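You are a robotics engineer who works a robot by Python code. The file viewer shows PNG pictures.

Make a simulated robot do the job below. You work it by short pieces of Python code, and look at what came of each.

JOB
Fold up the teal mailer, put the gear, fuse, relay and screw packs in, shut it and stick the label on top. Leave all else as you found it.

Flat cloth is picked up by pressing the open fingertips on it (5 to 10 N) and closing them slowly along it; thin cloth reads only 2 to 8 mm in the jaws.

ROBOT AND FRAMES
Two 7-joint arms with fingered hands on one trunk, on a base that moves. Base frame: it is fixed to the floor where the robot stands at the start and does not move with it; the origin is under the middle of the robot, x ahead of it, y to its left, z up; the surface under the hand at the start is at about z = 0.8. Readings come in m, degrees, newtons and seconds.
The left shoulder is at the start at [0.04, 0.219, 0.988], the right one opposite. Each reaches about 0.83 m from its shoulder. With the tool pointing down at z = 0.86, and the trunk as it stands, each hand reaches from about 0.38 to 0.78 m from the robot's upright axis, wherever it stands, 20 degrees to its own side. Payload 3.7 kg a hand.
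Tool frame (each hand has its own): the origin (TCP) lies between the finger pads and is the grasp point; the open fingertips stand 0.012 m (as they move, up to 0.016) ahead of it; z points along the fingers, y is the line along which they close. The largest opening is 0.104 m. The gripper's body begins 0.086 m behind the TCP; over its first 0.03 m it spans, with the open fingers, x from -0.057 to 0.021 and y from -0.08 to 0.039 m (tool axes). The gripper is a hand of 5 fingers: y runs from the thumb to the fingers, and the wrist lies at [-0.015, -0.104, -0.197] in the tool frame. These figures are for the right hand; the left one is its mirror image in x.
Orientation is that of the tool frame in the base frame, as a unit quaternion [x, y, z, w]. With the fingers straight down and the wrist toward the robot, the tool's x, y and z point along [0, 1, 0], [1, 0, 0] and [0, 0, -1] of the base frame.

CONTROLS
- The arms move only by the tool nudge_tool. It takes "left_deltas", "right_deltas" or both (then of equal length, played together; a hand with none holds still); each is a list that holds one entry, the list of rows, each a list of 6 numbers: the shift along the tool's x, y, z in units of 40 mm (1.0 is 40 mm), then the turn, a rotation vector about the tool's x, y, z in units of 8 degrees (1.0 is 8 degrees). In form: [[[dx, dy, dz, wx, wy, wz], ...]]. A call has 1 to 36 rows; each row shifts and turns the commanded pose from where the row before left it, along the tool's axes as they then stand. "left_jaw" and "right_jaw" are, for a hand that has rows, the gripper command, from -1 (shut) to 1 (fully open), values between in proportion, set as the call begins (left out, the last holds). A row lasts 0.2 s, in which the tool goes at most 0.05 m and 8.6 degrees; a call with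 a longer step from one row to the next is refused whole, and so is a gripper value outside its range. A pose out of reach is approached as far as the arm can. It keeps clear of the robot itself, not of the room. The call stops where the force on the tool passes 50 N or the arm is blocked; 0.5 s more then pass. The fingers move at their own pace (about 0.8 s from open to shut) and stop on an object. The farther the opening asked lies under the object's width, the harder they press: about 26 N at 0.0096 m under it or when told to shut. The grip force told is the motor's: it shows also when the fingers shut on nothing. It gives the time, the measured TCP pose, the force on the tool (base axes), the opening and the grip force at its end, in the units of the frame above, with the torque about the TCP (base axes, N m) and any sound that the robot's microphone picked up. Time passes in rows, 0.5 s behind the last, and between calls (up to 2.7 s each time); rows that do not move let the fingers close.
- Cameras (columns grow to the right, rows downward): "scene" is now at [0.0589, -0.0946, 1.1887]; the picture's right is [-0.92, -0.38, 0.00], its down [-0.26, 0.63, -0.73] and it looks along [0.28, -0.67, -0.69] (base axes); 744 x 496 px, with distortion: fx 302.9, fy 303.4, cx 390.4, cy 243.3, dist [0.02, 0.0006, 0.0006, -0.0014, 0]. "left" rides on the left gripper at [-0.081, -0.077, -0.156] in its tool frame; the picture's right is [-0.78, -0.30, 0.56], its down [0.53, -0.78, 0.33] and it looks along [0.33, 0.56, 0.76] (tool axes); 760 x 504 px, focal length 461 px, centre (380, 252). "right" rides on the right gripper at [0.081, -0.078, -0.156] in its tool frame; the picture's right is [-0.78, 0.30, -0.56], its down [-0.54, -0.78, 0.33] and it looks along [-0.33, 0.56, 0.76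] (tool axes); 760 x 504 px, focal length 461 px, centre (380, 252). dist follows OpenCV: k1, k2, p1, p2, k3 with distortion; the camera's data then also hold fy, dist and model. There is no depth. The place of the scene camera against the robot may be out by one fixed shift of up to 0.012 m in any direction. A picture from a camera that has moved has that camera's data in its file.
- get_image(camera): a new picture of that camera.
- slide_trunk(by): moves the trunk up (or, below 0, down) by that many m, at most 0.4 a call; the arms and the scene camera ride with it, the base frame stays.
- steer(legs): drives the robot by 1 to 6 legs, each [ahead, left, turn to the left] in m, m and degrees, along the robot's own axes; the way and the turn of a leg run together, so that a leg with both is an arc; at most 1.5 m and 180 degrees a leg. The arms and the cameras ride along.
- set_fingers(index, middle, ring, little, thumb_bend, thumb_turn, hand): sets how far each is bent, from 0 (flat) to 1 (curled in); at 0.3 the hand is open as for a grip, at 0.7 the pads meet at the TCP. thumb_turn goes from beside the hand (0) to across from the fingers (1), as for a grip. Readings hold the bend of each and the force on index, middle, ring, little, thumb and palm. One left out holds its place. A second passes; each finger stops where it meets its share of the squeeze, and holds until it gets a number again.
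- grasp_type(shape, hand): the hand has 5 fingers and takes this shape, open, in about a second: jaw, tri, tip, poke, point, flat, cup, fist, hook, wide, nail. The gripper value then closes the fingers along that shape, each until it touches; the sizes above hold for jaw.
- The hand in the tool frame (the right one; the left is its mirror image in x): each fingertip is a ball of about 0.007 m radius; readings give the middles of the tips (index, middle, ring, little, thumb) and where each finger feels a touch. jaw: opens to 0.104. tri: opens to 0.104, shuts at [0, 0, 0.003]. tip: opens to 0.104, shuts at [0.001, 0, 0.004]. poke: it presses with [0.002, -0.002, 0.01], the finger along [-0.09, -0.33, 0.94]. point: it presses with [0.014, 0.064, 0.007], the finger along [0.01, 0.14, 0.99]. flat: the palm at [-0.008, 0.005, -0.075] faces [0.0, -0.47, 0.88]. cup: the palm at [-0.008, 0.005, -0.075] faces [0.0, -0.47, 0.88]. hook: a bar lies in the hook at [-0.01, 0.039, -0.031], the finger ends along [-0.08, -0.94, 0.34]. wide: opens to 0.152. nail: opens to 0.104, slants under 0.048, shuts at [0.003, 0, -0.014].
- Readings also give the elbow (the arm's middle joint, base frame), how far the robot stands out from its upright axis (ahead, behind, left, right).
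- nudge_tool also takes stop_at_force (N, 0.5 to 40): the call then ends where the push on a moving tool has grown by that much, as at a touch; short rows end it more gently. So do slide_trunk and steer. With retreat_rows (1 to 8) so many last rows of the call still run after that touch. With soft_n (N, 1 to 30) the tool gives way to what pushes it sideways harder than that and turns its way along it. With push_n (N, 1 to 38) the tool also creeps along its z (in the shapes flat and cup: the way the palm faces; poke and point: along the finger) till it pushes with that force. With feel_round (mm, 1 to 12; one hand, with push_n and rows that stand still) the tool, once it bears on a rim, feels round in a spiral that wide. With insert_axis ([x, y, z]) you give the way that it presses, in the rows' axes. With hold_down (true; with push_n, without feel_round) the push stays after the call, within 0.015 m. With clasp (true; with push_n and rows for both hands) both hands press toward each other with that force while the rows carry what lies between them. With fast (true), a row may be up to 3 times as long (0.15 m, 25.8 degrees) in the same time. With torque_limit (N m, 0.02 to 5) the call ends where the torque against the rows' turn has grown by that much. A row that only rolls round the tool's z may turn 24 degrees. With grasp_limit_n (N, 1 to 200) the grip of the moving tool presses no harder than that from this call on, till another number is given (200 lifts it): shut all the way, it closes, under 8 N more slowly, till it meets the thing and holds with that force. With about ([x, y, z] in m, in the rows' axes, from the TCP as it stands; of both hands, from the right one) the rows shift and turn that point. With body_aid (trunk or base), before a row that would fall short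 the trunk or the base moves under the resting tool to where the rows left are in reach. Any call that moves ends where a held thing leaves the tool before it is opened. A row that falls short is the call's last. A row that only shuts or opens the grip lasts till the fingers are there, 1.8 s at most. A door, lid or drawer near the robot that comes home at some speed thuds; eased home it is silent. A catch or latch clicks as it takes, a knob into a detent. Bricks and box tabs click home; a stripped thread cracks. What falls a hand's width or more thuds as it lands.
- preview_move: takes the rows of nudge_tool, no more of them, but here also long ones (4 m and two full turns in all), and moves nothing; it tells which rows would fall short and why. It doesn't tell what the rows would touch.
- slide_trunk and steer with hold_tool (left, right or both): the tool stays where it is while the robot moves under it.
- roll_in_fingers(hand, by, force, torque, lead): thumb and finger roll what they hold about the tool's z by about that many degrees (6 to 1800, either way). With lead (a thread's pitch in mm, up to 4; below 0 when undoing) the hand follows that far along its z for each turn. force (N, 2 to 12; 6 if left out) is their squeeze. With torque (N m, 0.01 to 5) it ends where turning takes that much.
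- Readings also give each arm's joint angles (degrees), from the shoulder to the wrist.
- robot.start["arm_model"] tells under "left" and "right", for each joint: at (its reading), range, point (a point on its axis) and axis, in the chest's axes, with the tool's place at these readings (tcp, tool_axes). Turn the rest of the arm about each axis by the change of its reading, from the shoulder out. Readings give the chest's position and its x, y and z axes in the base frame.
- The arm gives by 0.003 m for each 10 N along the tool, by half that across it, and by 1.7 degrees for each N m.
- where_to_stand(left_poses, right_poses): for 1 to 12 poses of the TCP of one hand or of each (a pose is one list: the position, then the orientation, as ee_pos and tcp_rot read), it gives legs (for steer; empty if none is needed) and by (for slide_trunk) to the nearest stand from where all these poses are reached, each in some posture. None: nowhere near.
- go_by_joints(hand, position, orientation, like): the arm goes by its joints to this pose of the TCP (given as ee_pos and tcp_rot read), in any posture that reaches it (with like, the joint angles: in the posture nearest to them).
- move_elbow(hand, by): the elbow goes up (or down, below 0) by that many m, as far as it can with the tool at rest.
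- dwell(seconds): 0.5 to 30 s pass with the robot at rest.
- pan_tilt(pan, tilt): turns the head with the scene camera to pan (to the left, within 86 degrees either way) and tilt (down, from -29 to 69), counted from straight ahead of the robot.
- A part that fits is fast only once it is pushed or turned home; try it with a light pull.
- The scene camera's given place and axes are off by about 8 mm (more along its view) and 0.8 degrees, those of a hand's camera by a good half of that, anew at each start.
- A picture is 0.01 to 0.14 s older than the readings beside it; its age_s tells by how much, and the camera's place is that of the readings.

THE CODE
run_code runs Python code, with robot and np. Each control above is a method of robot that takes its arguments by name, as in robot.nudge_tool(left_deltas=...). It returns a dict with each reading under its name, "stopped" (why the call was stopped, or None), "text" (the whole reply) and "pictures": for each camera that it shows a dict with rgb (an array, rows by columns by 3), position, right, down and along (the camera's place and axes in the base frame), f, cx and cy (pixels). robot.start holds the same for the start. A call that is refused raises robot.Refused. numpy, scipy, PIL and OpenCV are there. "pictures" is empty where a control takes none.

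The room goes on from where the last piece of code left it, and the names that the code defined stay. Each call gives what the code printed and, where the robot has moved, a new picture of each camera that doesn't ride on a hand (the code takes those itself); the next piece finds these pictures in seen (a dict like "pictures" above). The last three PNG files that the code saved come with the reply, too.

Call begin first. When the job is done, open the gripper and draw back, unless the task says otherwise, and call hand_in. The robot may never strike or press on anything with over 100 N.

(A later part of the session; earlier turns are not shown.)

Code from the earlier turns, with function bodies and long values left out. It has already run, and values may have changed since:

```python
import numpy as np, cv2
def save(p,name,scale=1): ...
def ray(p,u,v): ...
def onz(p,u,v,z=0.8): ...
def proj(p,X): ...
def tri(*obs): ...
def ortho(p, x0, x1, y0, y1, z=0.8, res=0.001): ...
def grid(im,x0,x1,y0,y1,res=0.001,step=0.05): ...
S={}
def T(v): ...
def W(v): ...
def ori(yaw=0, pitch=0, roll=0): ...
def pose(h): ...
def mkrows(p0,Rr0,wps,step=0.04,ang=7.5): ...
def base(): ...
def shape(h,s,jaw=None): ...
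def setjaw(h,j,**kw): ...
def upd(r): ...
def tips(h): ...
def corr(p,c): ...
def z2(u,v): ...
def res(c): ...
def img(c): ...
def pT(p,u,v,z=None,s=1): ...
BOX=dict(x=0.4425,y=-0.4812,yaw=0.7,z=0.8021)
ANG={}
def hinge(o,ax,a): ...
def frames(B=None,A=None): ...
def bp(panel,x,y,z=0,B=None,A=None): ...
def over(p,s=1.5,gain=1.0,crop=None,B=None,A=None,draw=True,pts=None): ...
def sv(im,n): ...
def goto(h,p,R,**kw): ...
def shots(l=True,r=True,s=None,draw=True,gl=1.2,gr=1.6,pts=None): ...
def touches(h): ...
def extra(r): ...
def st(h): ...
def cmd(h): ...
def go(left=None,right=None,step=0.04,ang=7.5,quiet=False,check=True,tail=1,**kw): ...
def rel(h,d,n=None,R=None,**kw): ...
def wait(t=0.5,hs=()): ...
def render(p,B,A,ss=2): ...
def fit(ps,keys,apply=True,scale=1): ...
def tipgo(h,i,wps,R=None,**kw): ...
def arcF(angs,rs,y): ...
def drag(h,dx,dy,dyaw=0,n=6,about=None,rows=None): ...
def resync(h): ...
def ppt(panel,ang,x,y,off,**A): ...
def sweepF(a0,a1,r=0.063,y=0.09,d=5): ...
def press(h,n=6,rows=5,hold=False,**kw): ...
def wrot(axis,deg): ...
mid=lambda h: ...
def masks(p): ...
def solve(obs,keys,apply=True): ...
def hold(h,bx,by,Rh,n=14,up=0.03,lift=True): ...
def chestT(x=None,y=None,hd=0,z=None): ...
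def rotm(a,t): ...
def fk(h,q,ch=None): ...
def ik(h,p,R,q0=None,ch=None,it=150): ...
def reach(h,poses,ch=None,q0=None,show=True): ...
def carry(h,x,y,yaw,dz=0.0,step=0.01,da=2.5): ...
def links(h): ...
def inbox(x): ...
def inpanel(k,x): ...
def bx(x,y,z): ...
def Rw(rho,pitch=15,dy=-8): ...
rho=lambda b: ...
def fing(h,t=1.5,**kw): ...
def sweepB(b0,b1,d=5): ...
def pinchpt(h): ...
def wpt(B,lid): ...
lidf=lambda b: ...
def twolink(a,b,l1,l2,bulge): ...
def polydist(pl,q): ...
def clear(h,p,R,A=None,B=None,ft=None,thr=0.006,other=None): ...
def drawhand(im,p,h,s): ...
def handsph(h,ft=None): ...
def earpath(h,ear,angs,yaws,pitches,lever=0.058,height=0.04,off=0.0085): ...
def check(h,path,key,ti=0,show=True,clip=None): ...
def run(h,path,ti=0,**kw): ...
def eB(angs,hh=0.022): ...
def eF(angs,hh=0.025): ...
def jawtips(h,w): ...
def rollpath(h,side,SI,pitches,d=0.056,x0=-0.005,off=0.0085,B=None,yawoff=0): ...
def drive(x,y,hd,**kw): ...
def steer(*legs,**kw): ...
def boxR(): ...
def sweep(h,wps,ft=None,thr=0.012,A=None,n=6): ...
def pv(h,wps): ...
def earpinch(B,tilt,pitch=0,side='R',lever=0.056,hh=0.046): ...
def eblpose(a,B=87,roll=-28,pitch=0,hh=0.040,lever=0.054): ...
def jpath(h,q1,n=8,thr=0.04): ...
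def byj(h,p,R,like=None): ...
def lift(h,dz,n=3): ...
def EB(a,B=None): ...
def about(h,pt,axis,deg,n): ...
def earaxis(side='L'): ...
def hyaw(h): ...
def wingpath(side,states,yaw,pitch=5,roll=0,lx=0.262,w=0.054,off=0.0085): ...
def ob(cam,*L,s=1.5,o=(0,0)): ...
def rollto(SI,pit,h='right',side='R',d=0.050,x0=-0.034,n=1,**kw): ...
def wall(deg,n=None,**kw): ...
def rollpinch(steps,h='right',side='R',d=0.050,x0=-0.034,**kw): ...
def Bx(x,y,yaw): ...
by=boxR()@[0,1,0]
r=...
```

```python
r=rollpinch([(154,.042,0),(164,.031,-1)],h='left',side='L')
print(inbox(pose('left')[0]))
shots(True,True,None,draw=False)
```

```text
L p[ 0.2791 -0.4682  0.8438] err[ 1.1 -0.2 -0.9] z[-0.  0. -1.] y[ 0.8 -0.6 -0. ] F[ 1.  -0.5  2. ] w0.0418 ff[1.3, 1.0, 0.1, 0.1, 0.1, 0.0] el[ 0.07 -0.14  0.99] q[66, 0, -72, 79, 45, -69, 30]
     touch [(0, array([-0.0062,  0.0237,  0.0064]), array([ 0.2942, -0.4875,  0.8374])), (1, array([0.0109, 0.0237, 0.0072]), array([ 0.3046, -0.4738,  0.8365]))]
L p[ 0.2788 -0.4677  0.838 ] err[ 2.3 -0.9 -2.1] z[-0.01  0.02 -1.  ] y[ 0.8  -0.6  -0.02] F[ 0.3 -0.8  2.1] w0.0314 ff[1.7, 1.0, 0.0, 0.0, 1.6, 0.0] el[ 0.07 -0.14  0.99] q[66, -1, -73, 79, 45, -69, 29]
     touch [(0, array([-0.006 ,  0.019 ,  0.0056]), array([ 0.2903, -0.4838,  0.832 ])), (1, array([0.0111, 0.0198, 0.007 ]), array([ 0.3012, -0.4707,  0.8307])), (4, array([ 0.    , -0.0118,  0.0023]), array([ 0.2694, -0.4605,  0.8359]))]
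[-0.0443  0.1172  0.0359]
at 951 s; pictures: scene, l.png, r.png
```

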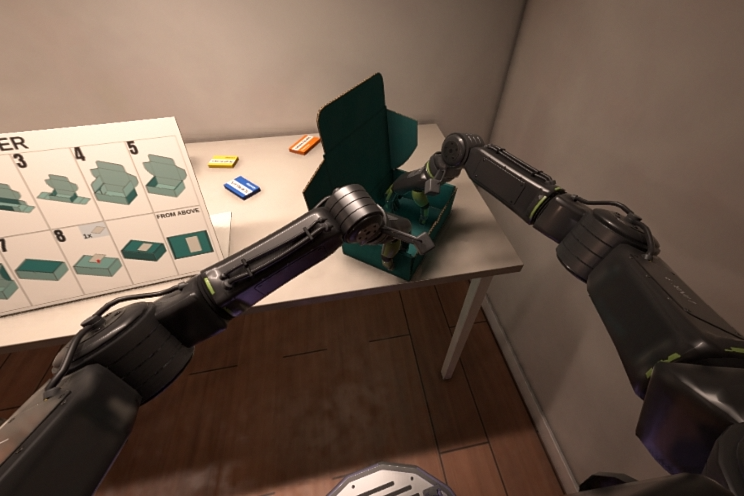

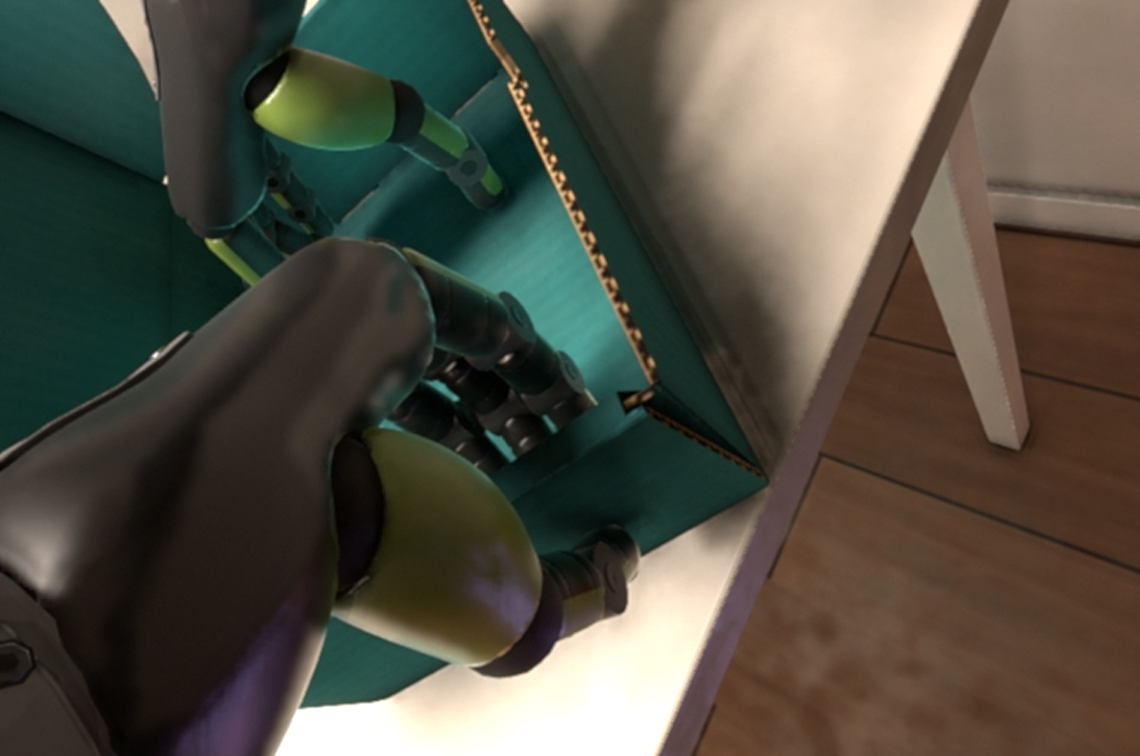

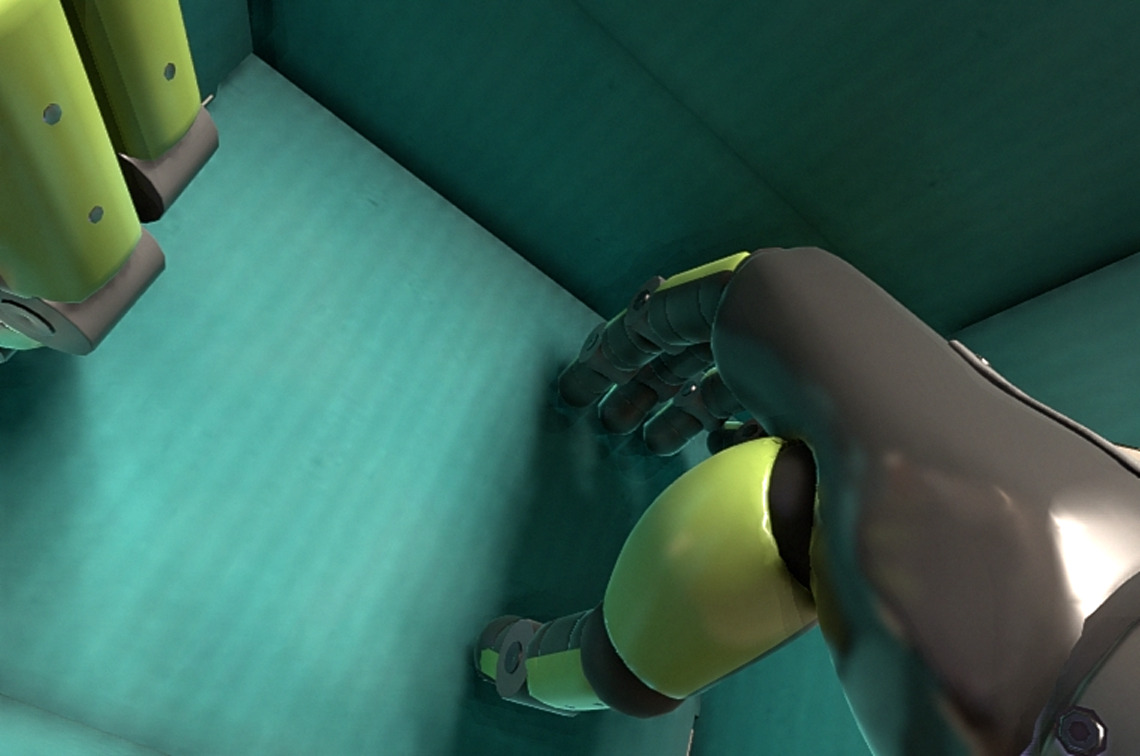

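```python
p,R=cmd('left')
go(left=[(p+by*0.003+[0,0,-0.001],R,2),(p+by*0.003+[0,0,-0.001],R,6)],left_jaw=-1,grasp_limit_n=200)
for i in range(3):
    wait(1.5);print(S['left_width'],S['left_finger forces'],np.round(T(S['left_wrist_force']),1))
st('left')
shots(True,True,None,draw=False)
```

```text
L p[ 0.2758 -0.4645  0.838 ] err[ 1.7  0.5 -1.1] z[-0.01  0.01 -1.  ] y[ 0.8  -0.6  -0.02] F[-1.   4.1  3.2] w0.0201 ff[12.3, 5.6, 1.2, 0.1, 22.1, 0.0] el[ 0.07 -0.14  0.99] q[65, 0, -73, 80, 45, -69, 30]
     touch [(0, array([-0.007 ,  0.0136,  0.0052]), array([ 0.2823, -0.4782,  0.8325])), (1, array([0.0096, 0.0135, 0.0047]), array([ 0.2923, -0.4649,  0.8331])), (2, array([0.0278, 0.0137, 0.0011]), array([ 0.3035, -0.4506,  0.8368])), (4, array([-0.0004, -0.0076,  0.0008]), array([ 0.2695, -0.4602,  0.8373]))]
0.0195 [11.2, 4.7, 0.9, 0.0, 21.0, 0.1] [-1.7  4.3  2.4]
0.0188 [10.9, 4.4, 0.6, 0.0, 20.0, 0.1] [-1.9  3.   2.5]
0.0191 [10.7, 3.3, 0.2, 0.0, 19.4, 0.0] [-3.6  4.   1.5]
L p[ 0.2742 -0.4654  0.8369] err[ 0.1 -0.4 -2.2] z[-0.01  0.01 -1.  ] y[ 0.8  -0.6  -0.02] F[-3.6  4.   1.5] w0.0191 ff[10.7, 3.3, 0.2, 0.0, 19.4, 0.0] el[ 0.07 -0.14  0.99] q[65, 0, -73, 80, 45, -69, 30]
     touch [(0, array([-0.0072,  0.0111,  0.0035]), array([ 0.2786, -0.4778,  0.8332])), (1, array([0.0093, 0.0098, 0.0028]), array([ 0.2876, -0.4638,  0.834 ])), (4, array([-0.0011, -0.0046,  0.0001]), array([ 0.2699, -0.4635,  0.8369]))]
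at 959 s; pictures: scene, l.png, r.png
```

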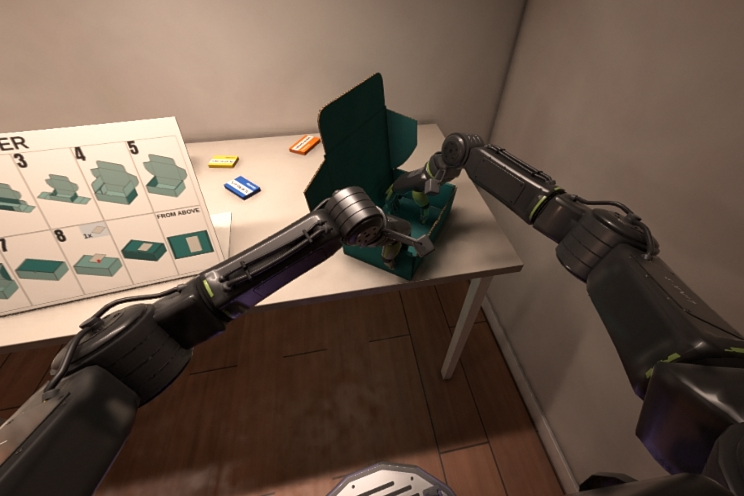

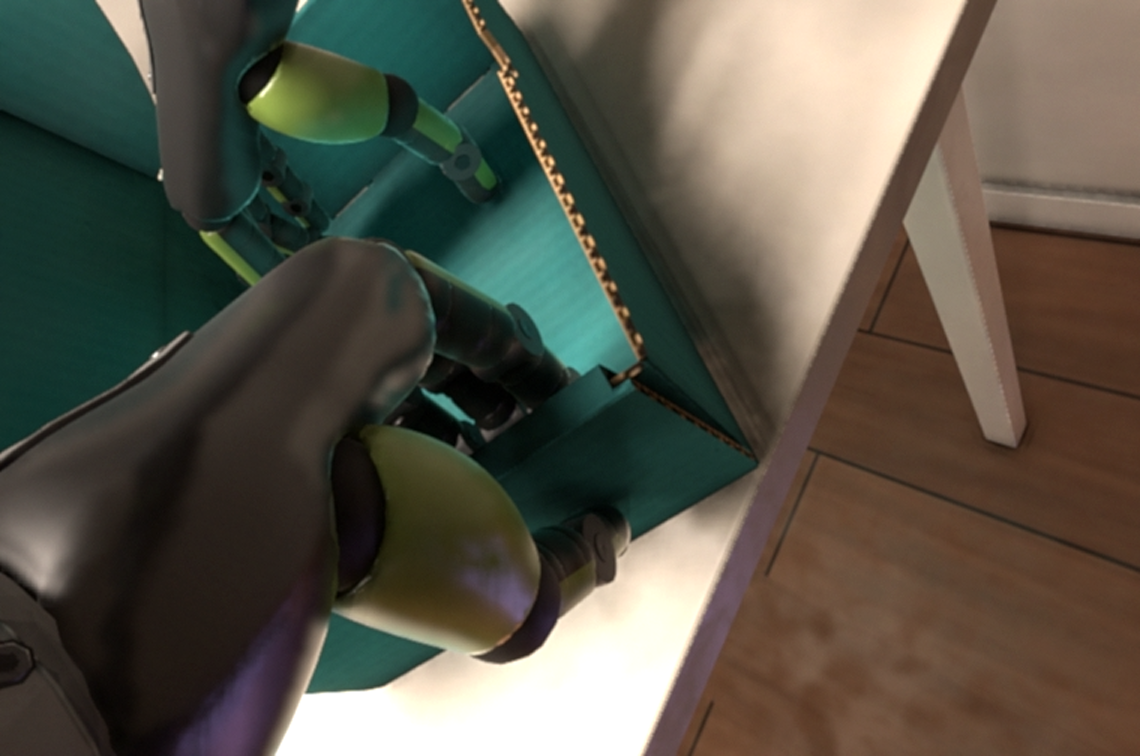

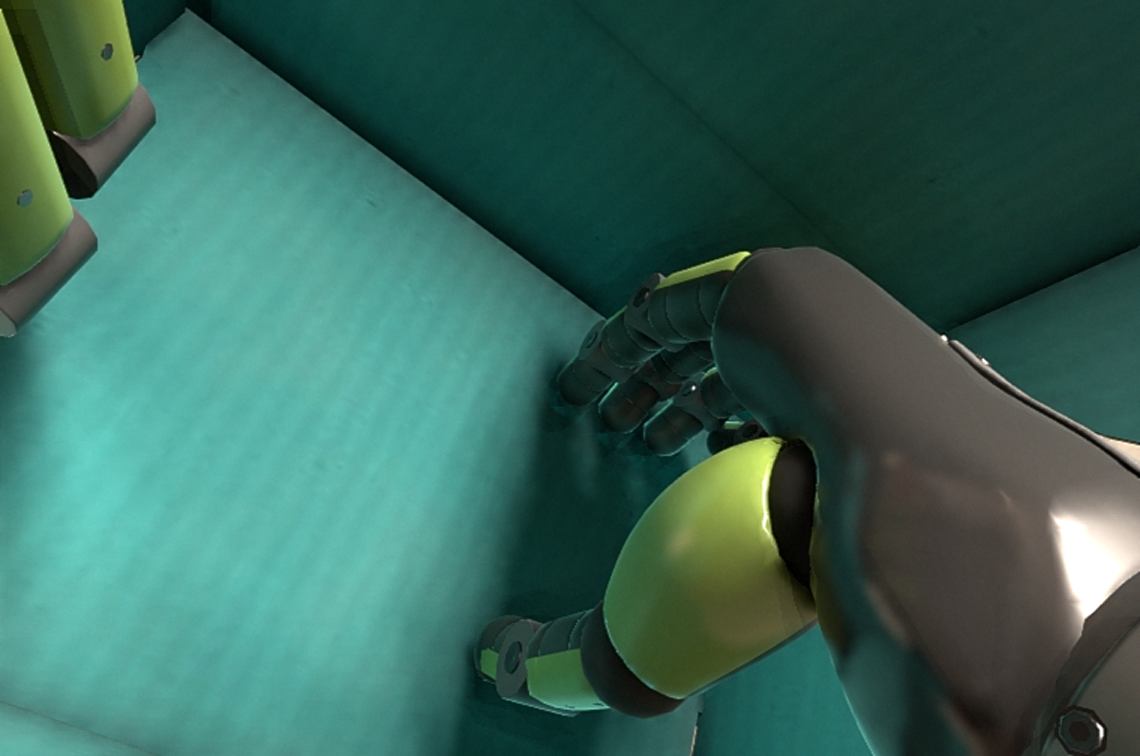

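```python
for i in range(3):
    p,R=cmd('left')
    go(left=[(p+by*0.002,R,2),(p+by*0.002,R,4)],left_jaw=-1,quiet=True)
    print(S['left_width'],S['left_finger forces'],np.round(boxR().T@T(S['left_wrist_force']),1),inbox(pose('left')[0]))
    if S['left_width']<0.012: break
st('left');st('right')
shots(True,True,None,draw=False)
```

```text
0.0128 [10.9, 3.9, 0.8, 0.1, 20.5, 0.0] [-1.9  5.2  0.6] [-0.0455  0.1239  0.0349]
0.0123 [12.0, 4.5, 1.7, 0.8, 19.3, 0.1] [-3.   0.7 -0.4] [-0.0459  0.1247  0.0353]
0.0117 [12.5, 5.4, 2.6, 1.2, 18.7, 0.0] [-0.6 -3.1 -0.5] [-0.0433  0.1269  0.0355]
L p[ 0.2716 -0.461   0.8376] err[ 2.3  0.4 -1.5] z[-0.01  0.01 -1.  ] y[ 0.8  -0.61 -0.02] F[ 2.2 -2.4 -0.5] w0.0117 ff[12.5, 5.4, 2.6, 1.2, 18.7, 0.0] el[ 0.06 -0.13  0.99] q[65, 1, -73, 82, 44, -70, 30]
     touch [(0, array([-0.0047,  0.008 ,  0.0036]), array([ 0.2751, -0.4696,  0.8339])), (1, array([0.0109, 0.0074, 0.0033]), array([ 0.2841, -0.4568,  0.8342])), (2, array([ 0.0265,  0.0078, -0.0008]), array([ 0.2939, -0.4447,  0.8383])), (3, array([ 0.0425,  0.0074, -0.0126]), array([ 0.3035, -0.4318,  0.8501])), (4, array([ 0.0004, -0.0015,  0.0005]), array([ 0.2707, -0.4598,  0.8371]))]
R p[ 0.436  -0.5249  0.8142] z[ 0.   -0.01 -1.  ] y[ 0.6  0.8 -0. ] F[ 1.4 -0.5 15. ] w0.065 ff[0.1, 14.3, 0.1, 0.0, 0.0, 0.1] el[ 0.11 -0.72  1.01] q[65, 35, -60, 57, 84, -59, -33]
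     touch [(1, array([-0.0088,  0.04  ,  0.0116]), array([ 0.467 , -0.4982,  0.8025]))]
at 964 s; pictures: scene, l.png, r.png
```

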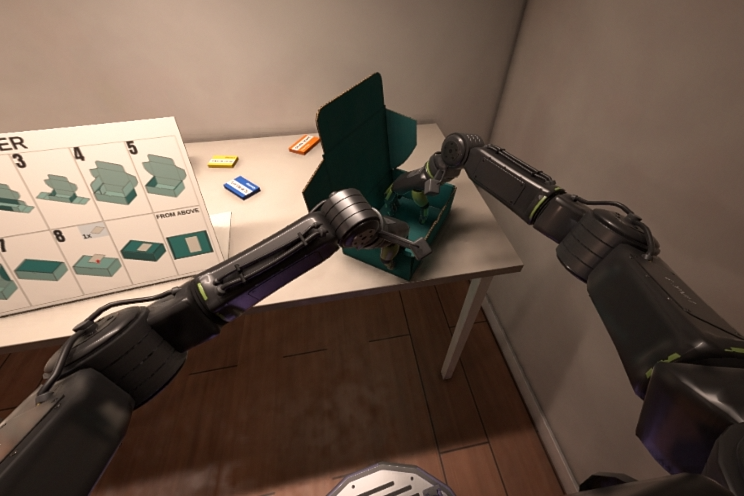

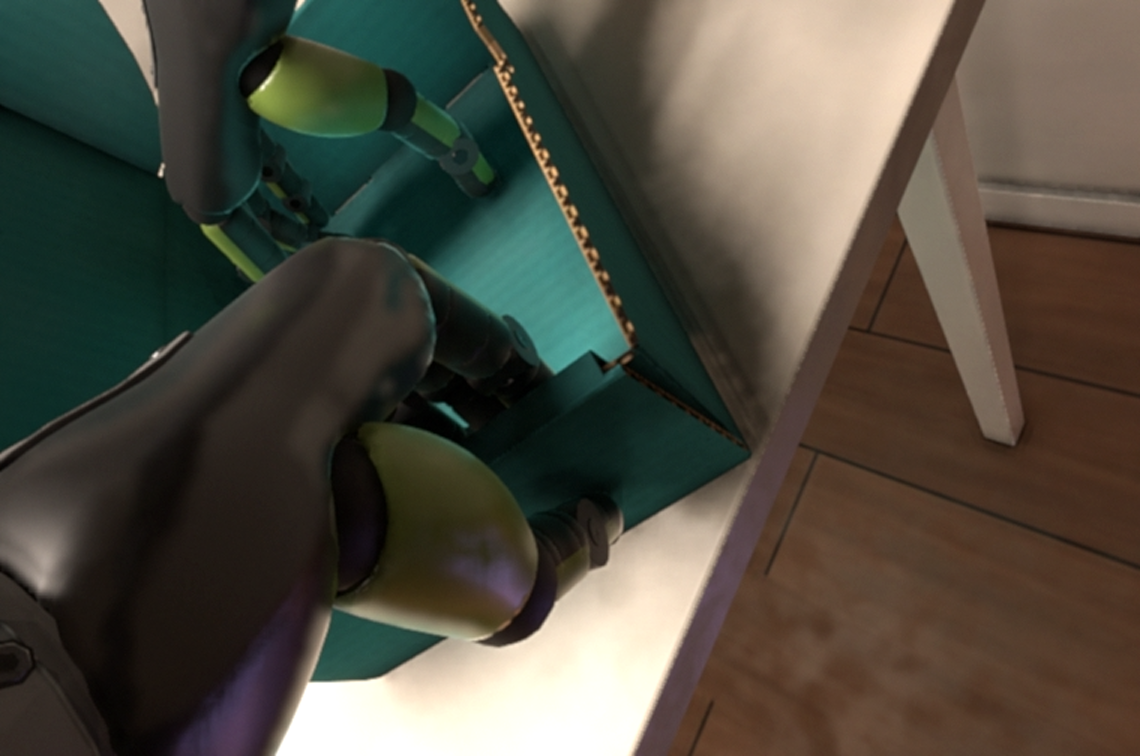

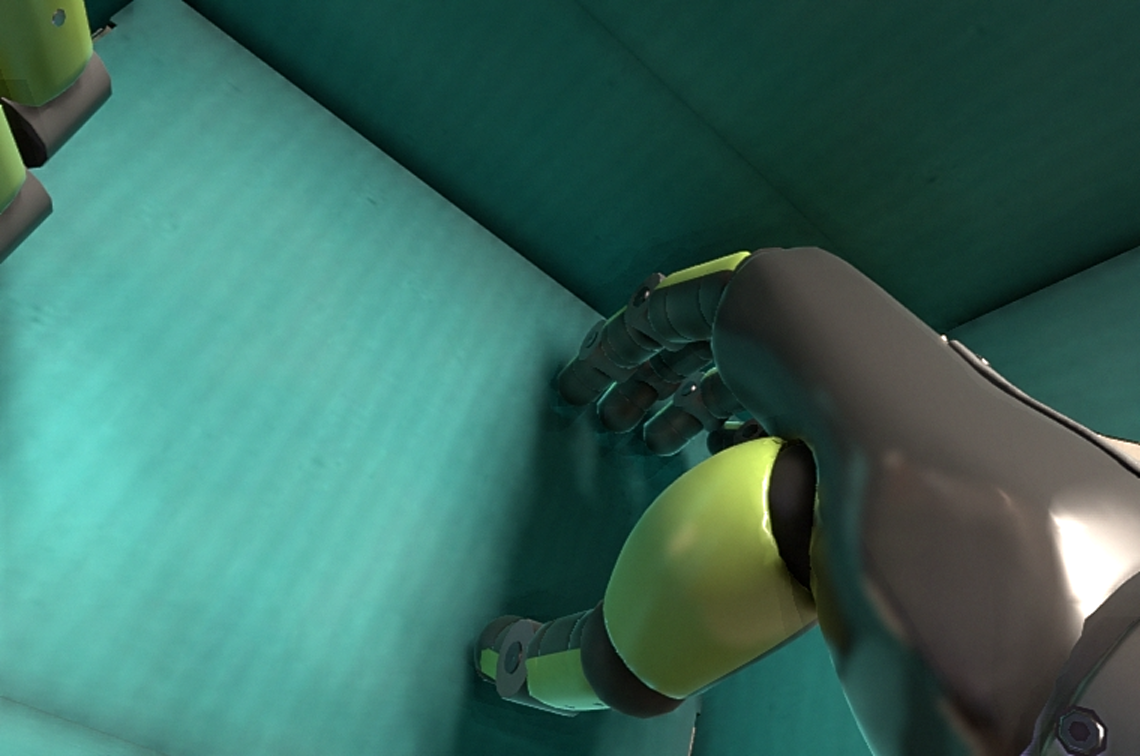

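```python
p,R=cmd('left');go(left=[(p-by*0.003,R,2)],quiet=True)
for w_ in (0.012,0.018,0.026,0.036,0.05):
    r=setjaw('left',2*w_/0.104-1);print(S['left_width'],S['left_finger forces'])
wait(1.0,['left'])
ANG['SL']=90;ANG['IL']=180;ANG['eFL']=90;ANG['eBL']=90
shots(True,True,None,draw=False)
```

```text
>> ['heard: click, click']
0.0134 [0.3, 0.3, 0.4, 0.1, 0.4, 0.0]
   >> ['heard: click, click']
0.016 [0.1, 0.0, 0.0, 0.1, 0.0, 0.1]
0.0239 [0.0, 0.1, 0.0, 0.1, 0.1, 0.0]
0.0337 [0.0, 0.1, 0.1, 0.0, 0.0, 0.0]
0.0494 [0.0, 0.0, 0.0, 0.0, 0.0, 0.0]
L p[ 0.273  -0.4615  0.838 ] err[ 1.2  1.6 -1.1] z[-0.01  0.02 -1.  ] y[ 0.8  -0.61 -0.02] F[-0.1 -0.3  0.1] w0.0494 ff[0.0, 0.0, 0.0, 0.0, 0.1, 0.0] el[ 0.07 -0.13  0.99] q[66, 1, -74, 81, 45, -69, 30]
at 970 s; pictures: scene, l.png, r.png
```

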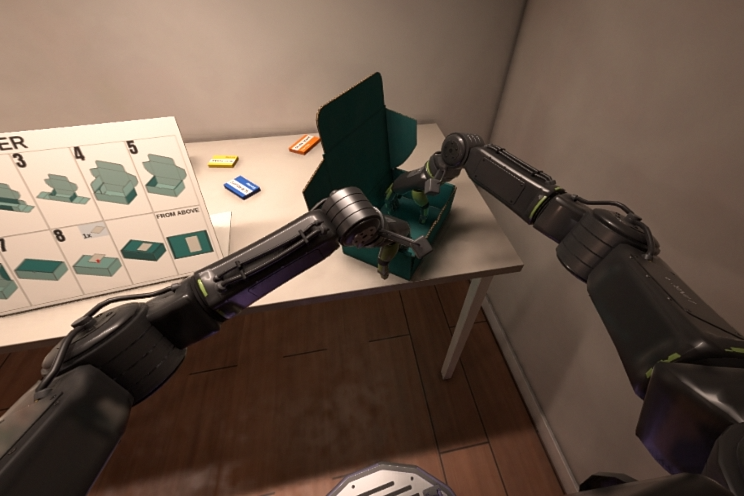

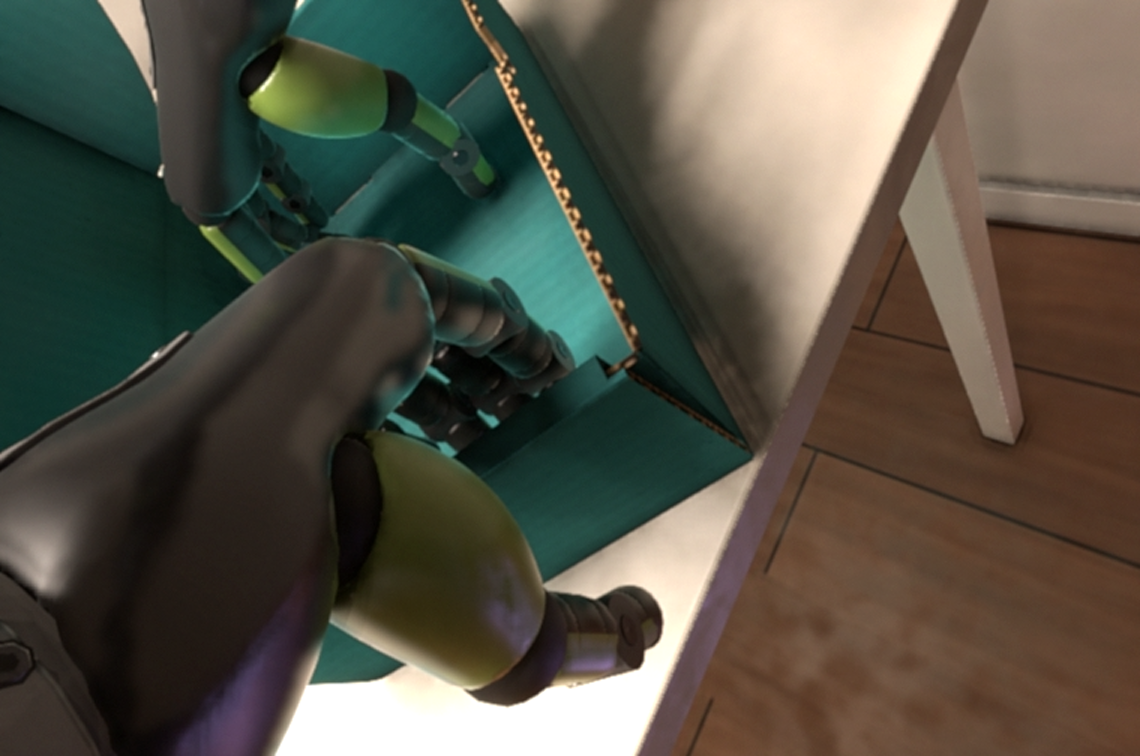

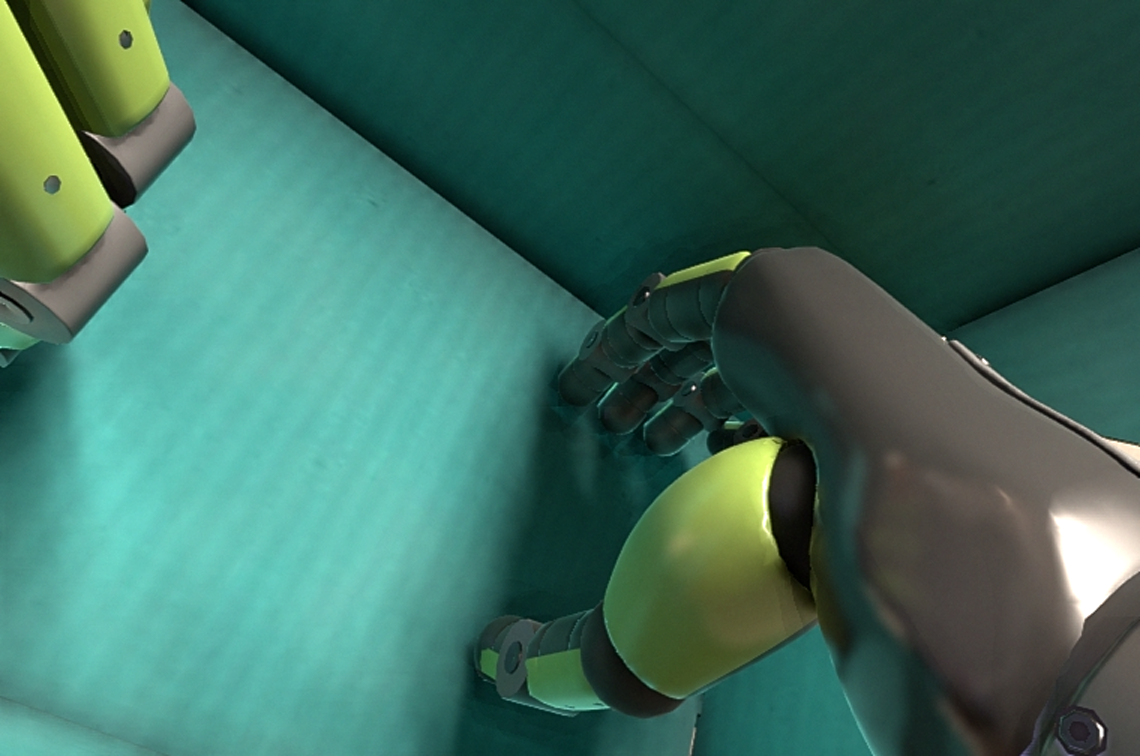

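```python
p,R=cmd('left')
w=[(p+[0,0,0.075],R),(p+by*0.07+[0,0,0.09],R)]
print(pv('left',w),sweep('left',w))
go(left=w)
lift('right',0.075)
shots(True,True,(230,530,100,400),draw=False)
```

```text
every row is in reach {}
L p[ 0.218  -0.4233  0.9287] err[ 2.2 -2.3 -0.4] z[-0.01  0.01 -1.  ] y[ 0.8  -0.61 -0.02] F[ 0.2 -0.6  0. ] w0.0494 ff[0.0, 0.0, 0.1, 0.0, 0.1, 0.0] el[ 0.07 -0.09  1.03] q[71, 9, -68, 102, 52, -84, 38]
R p[ 0.4336 -0.5264  0.8776] z[-0.02 -0.03 -1.  ] y[ 0.6   0.8  -0.04] F[-0.4 -0.1  0. ] w0.0644 ff[0.1, 0.1, 0.0, 0.0, 0.0, 0.0] el[ 0.12 -0.72  1.05] q[72, 36, -59, 60, 83, -68, -29]
at 973 s; pictures: scene, l.png, r.png, s.png
```

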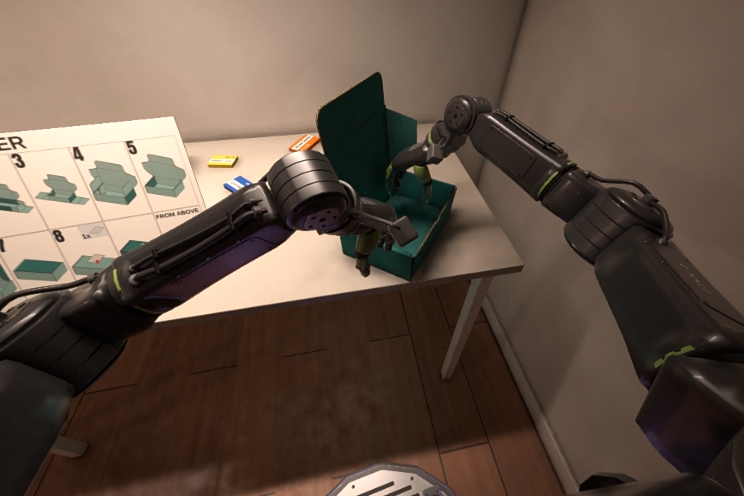

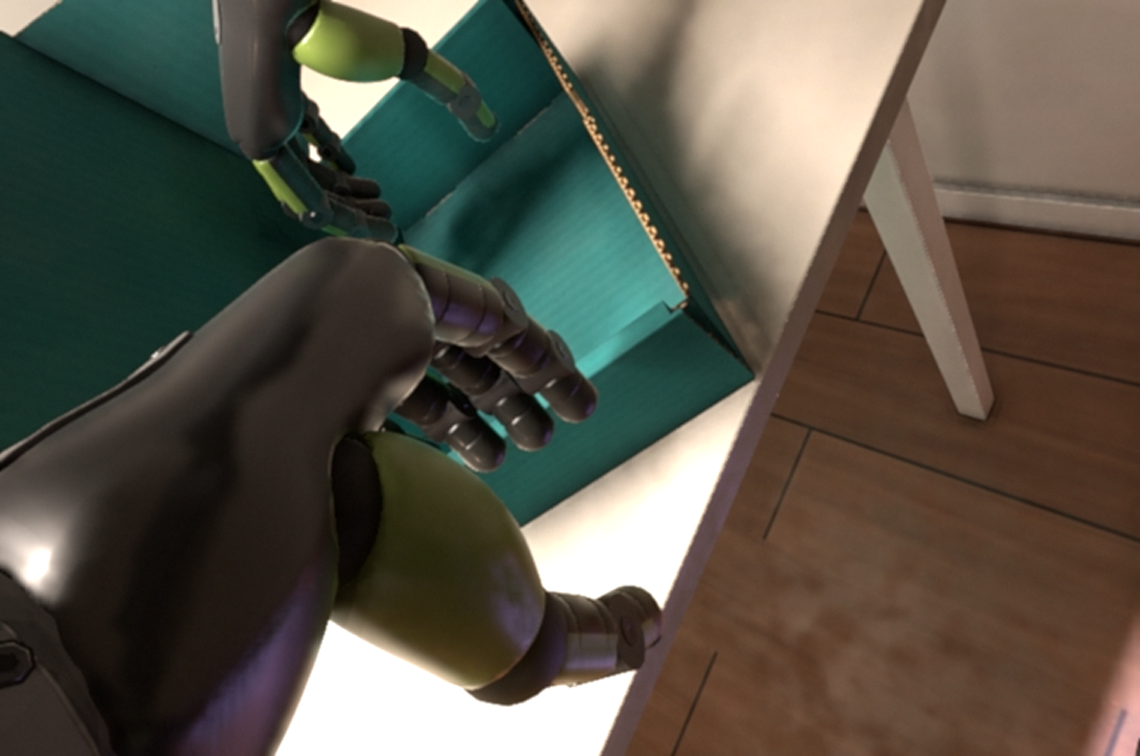

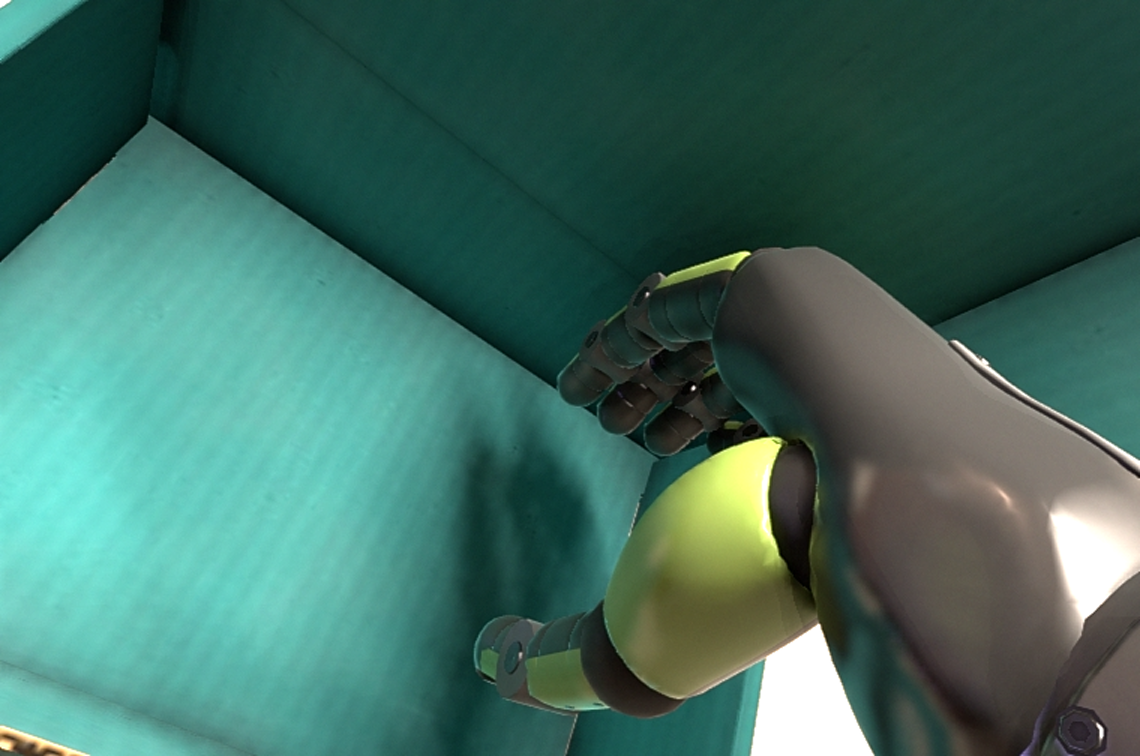

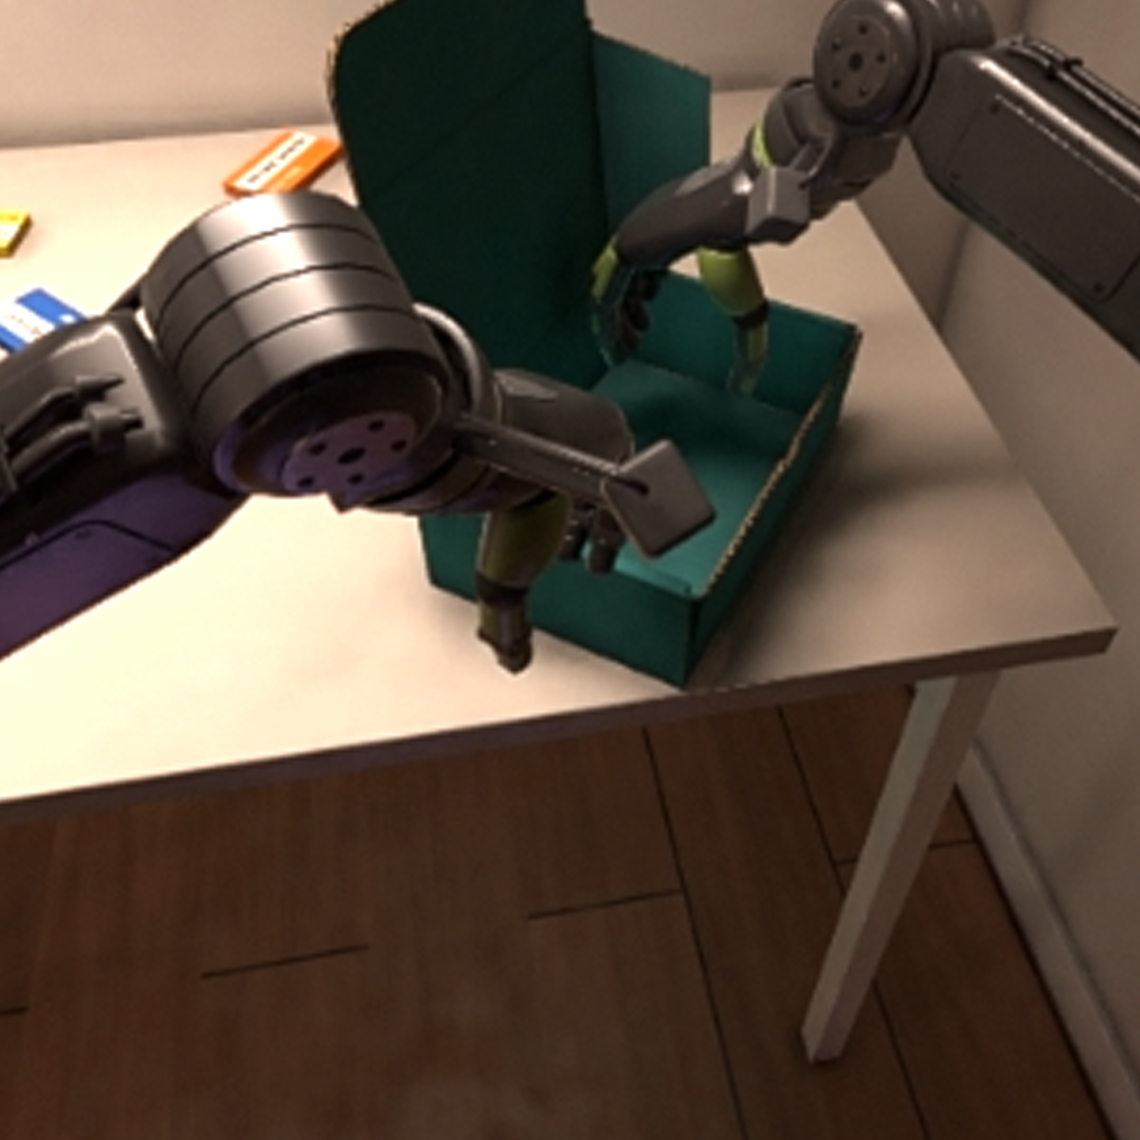

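```python
w=[(np.array([0.19,-0.25,0.93]),ori(-10,8)),(np.array([0.19,-0.02,0.93]),ori(10,8))]
print(pv('left',w),sweep('left',w))
go(left=w)
ANG['F']=86
Rg=ori(BOX['yaw'],8);pg=bp('F',-0.129,-0.03)
p,R=cmd('right')
w=[(p+[0,0,0.04],R),(pg+[0,0,0.07],Rg)]
print(pv('right',w),sweep('right',w))
go(right=w,right_jaw=2*0.04/0.104-1)
go(right=[(pg,Rg,5)],stop_at_force=4)
setjaw('right',-1,grasp_limit_n=22);wait(0.5,['right'])
shots(False,True,None)
```

```text
every row is in reach {}
L p[ 0.1905 -0.0208  0.9279] err[ 0.5 -0.8 -2.1] z[ 0.14  0.02 -0.99] y[0.98 0.17 0.14] F[-0.3  0.8  0.2] w0.0494 ff[0.0, 0.0, 0.0, 0.0, 0.0, 0.0] el[-0.17  0.15  1.06] q[53, 72, -50, 127, 49, -73, 54]
every row is in reach {}
R p[ 0.373  -0.5926  0.9191] err[ 1.5 -3.5  0.1] z[ 0.08  0.11 -0.99] y[0.6  0.79 0.14] F[-1.   0.3  0.1] w0.0404 ff[0.0, 0.0, 0.0, 0.0, 0.0, 0.1] el[ 0.04 -0.82  1.04] q[62, 57, -51, 84, 92, -62, -27]
R p[ 0.372  -0.5907  0.8488] err[ 0.5 -1.6 -0.2] z[ 0.08  0.11 -0.99] y[0.6  0.79 0.14] F[-0.2  0.5  0.5] w0.0404 ff[0.0, 0.0, 0.0, 0.0, 0.0, 0.0] el[ 0.04 -0.82  1.02] q[55, 56, -53, 82, 92, -54, -32]
R p[ 0.372  -0.5906  0.8486] err[ 0.5 -1.5 -0.4] z[ 0.08  0.11 -0.99] y[0.6  0.79 0.14] F[ 0.  -0.9  0.7] w0.0 ff[15.8, 5.9, 0.6, 1.0, 23.1, 0.0] el[ 0.04 -0.82  1.02] q[55, 56, -53, 82, 92, -54, -32]
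     touch [(0, array([0.0116, 0.0014, 0.003 ]), array([ 0.3639, -0.5821,  0.8458])), (1, array([-0.0094, -0.0004,  0.0039]), array([ 0.3796, -0.5962,  0.8447])), (2, array([-0.0261, -0.002 , -0.0009]), array([ 0.3915, -0.6081,  0.8493])), (3, array([-0.0417, -0.0031, -0.0132]), array([ 0.4021, -0.6198,  0.8614])), (4, array([ 0.0027, -0.0032,  0.0031]), array([ 0.3682, -0.5911,  0.8451]))]
at 985 s; pictures: scene, r.png
```

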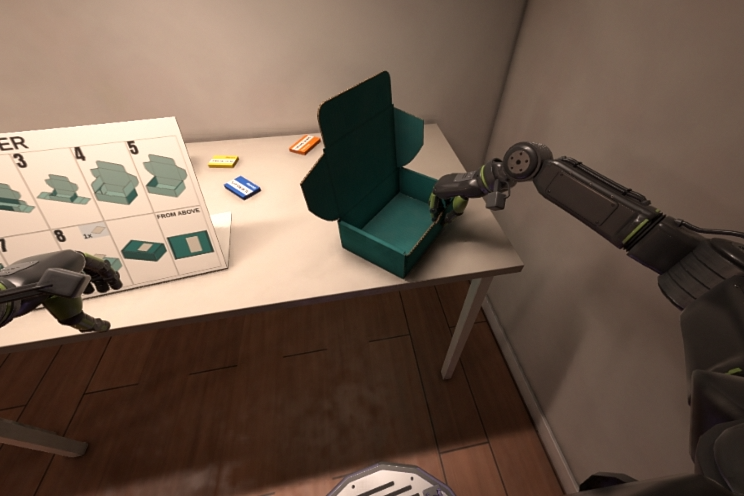

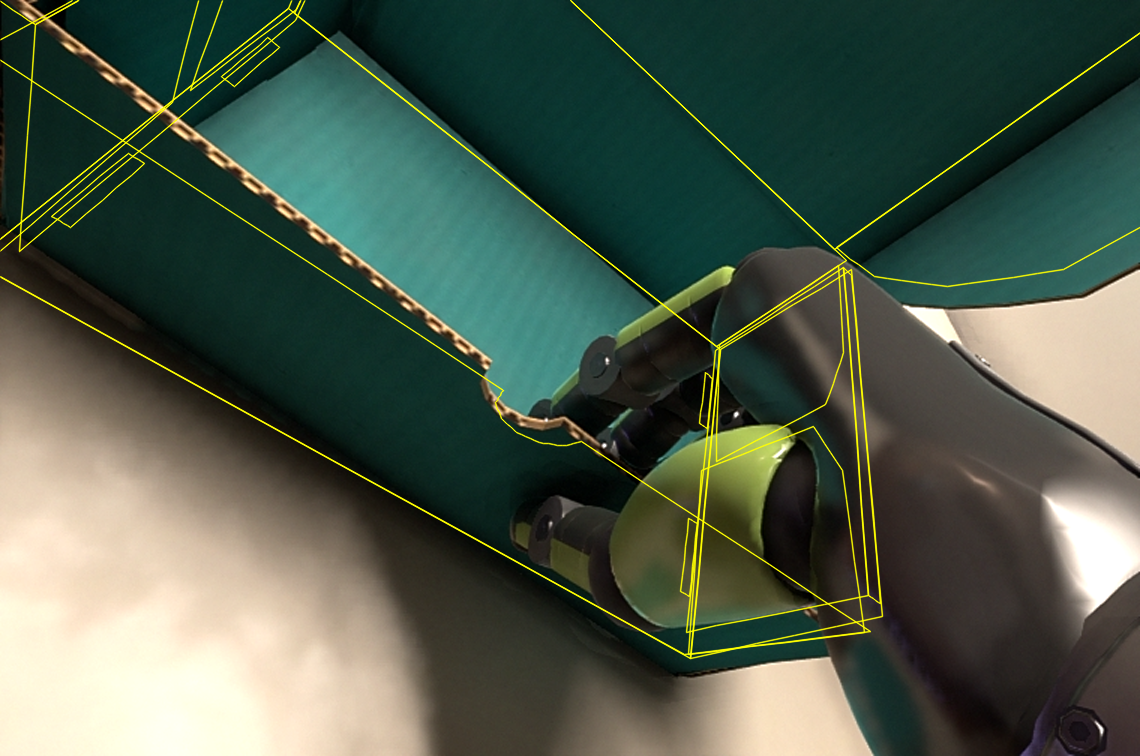

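```python
solve(ob('r',(338,32,'base',0.078,0.117),(678,677,'base',-0.082,-0.125),(489,365,'F',-0.159,0.0115),(566,420,'F',-0.159,-0.0115)),['x','y','yaw','F'])
carry('right',0.43,-0.53,-22)
shots(False,True,(280,560,50,330))
```

```text
{'x': 0.4025, 'y': -0.503, 'yaw': 47.6, 'F': 86.6} res [-0.1 -0.1 -0.7 -0.2  0.5 -1.2 -0.   1.5]
R p[ 0.3391 -0.5303  0.8485] err[ 0.7  0.7 -0.5] z[ 0.14 -0.04 -0.99] y[ 0.95 -0.28  0.14] F[-0.3 -0.2  0.1] w0.0 ff[11.8, 7.4, 0.9, 0.0, 20.1, 0.0] el[ 0.06 -0.76  0.97] q[51, 42, -57, 109, 20, -93, 74]
     touch [(0, array([0.0047, 0.0019, 0.0032]), array([ 0.3427, -0.5265,  0.8456])), (1, array([-0.0098,  0.    ,  0.0037]), array([ 0.3368, -0.5398,  0.8448])), (2, array([-0.0261, -0.0018, -0.002 ]), array([ 0.3296, -0.5547,  0.8502])), (4, array([ 0.0004, -0.0021,  0.0034]), array([ 0.3377, -0.5294,  0.8448]))]
at 991 s; pictures: scene, r.png, s.png
```

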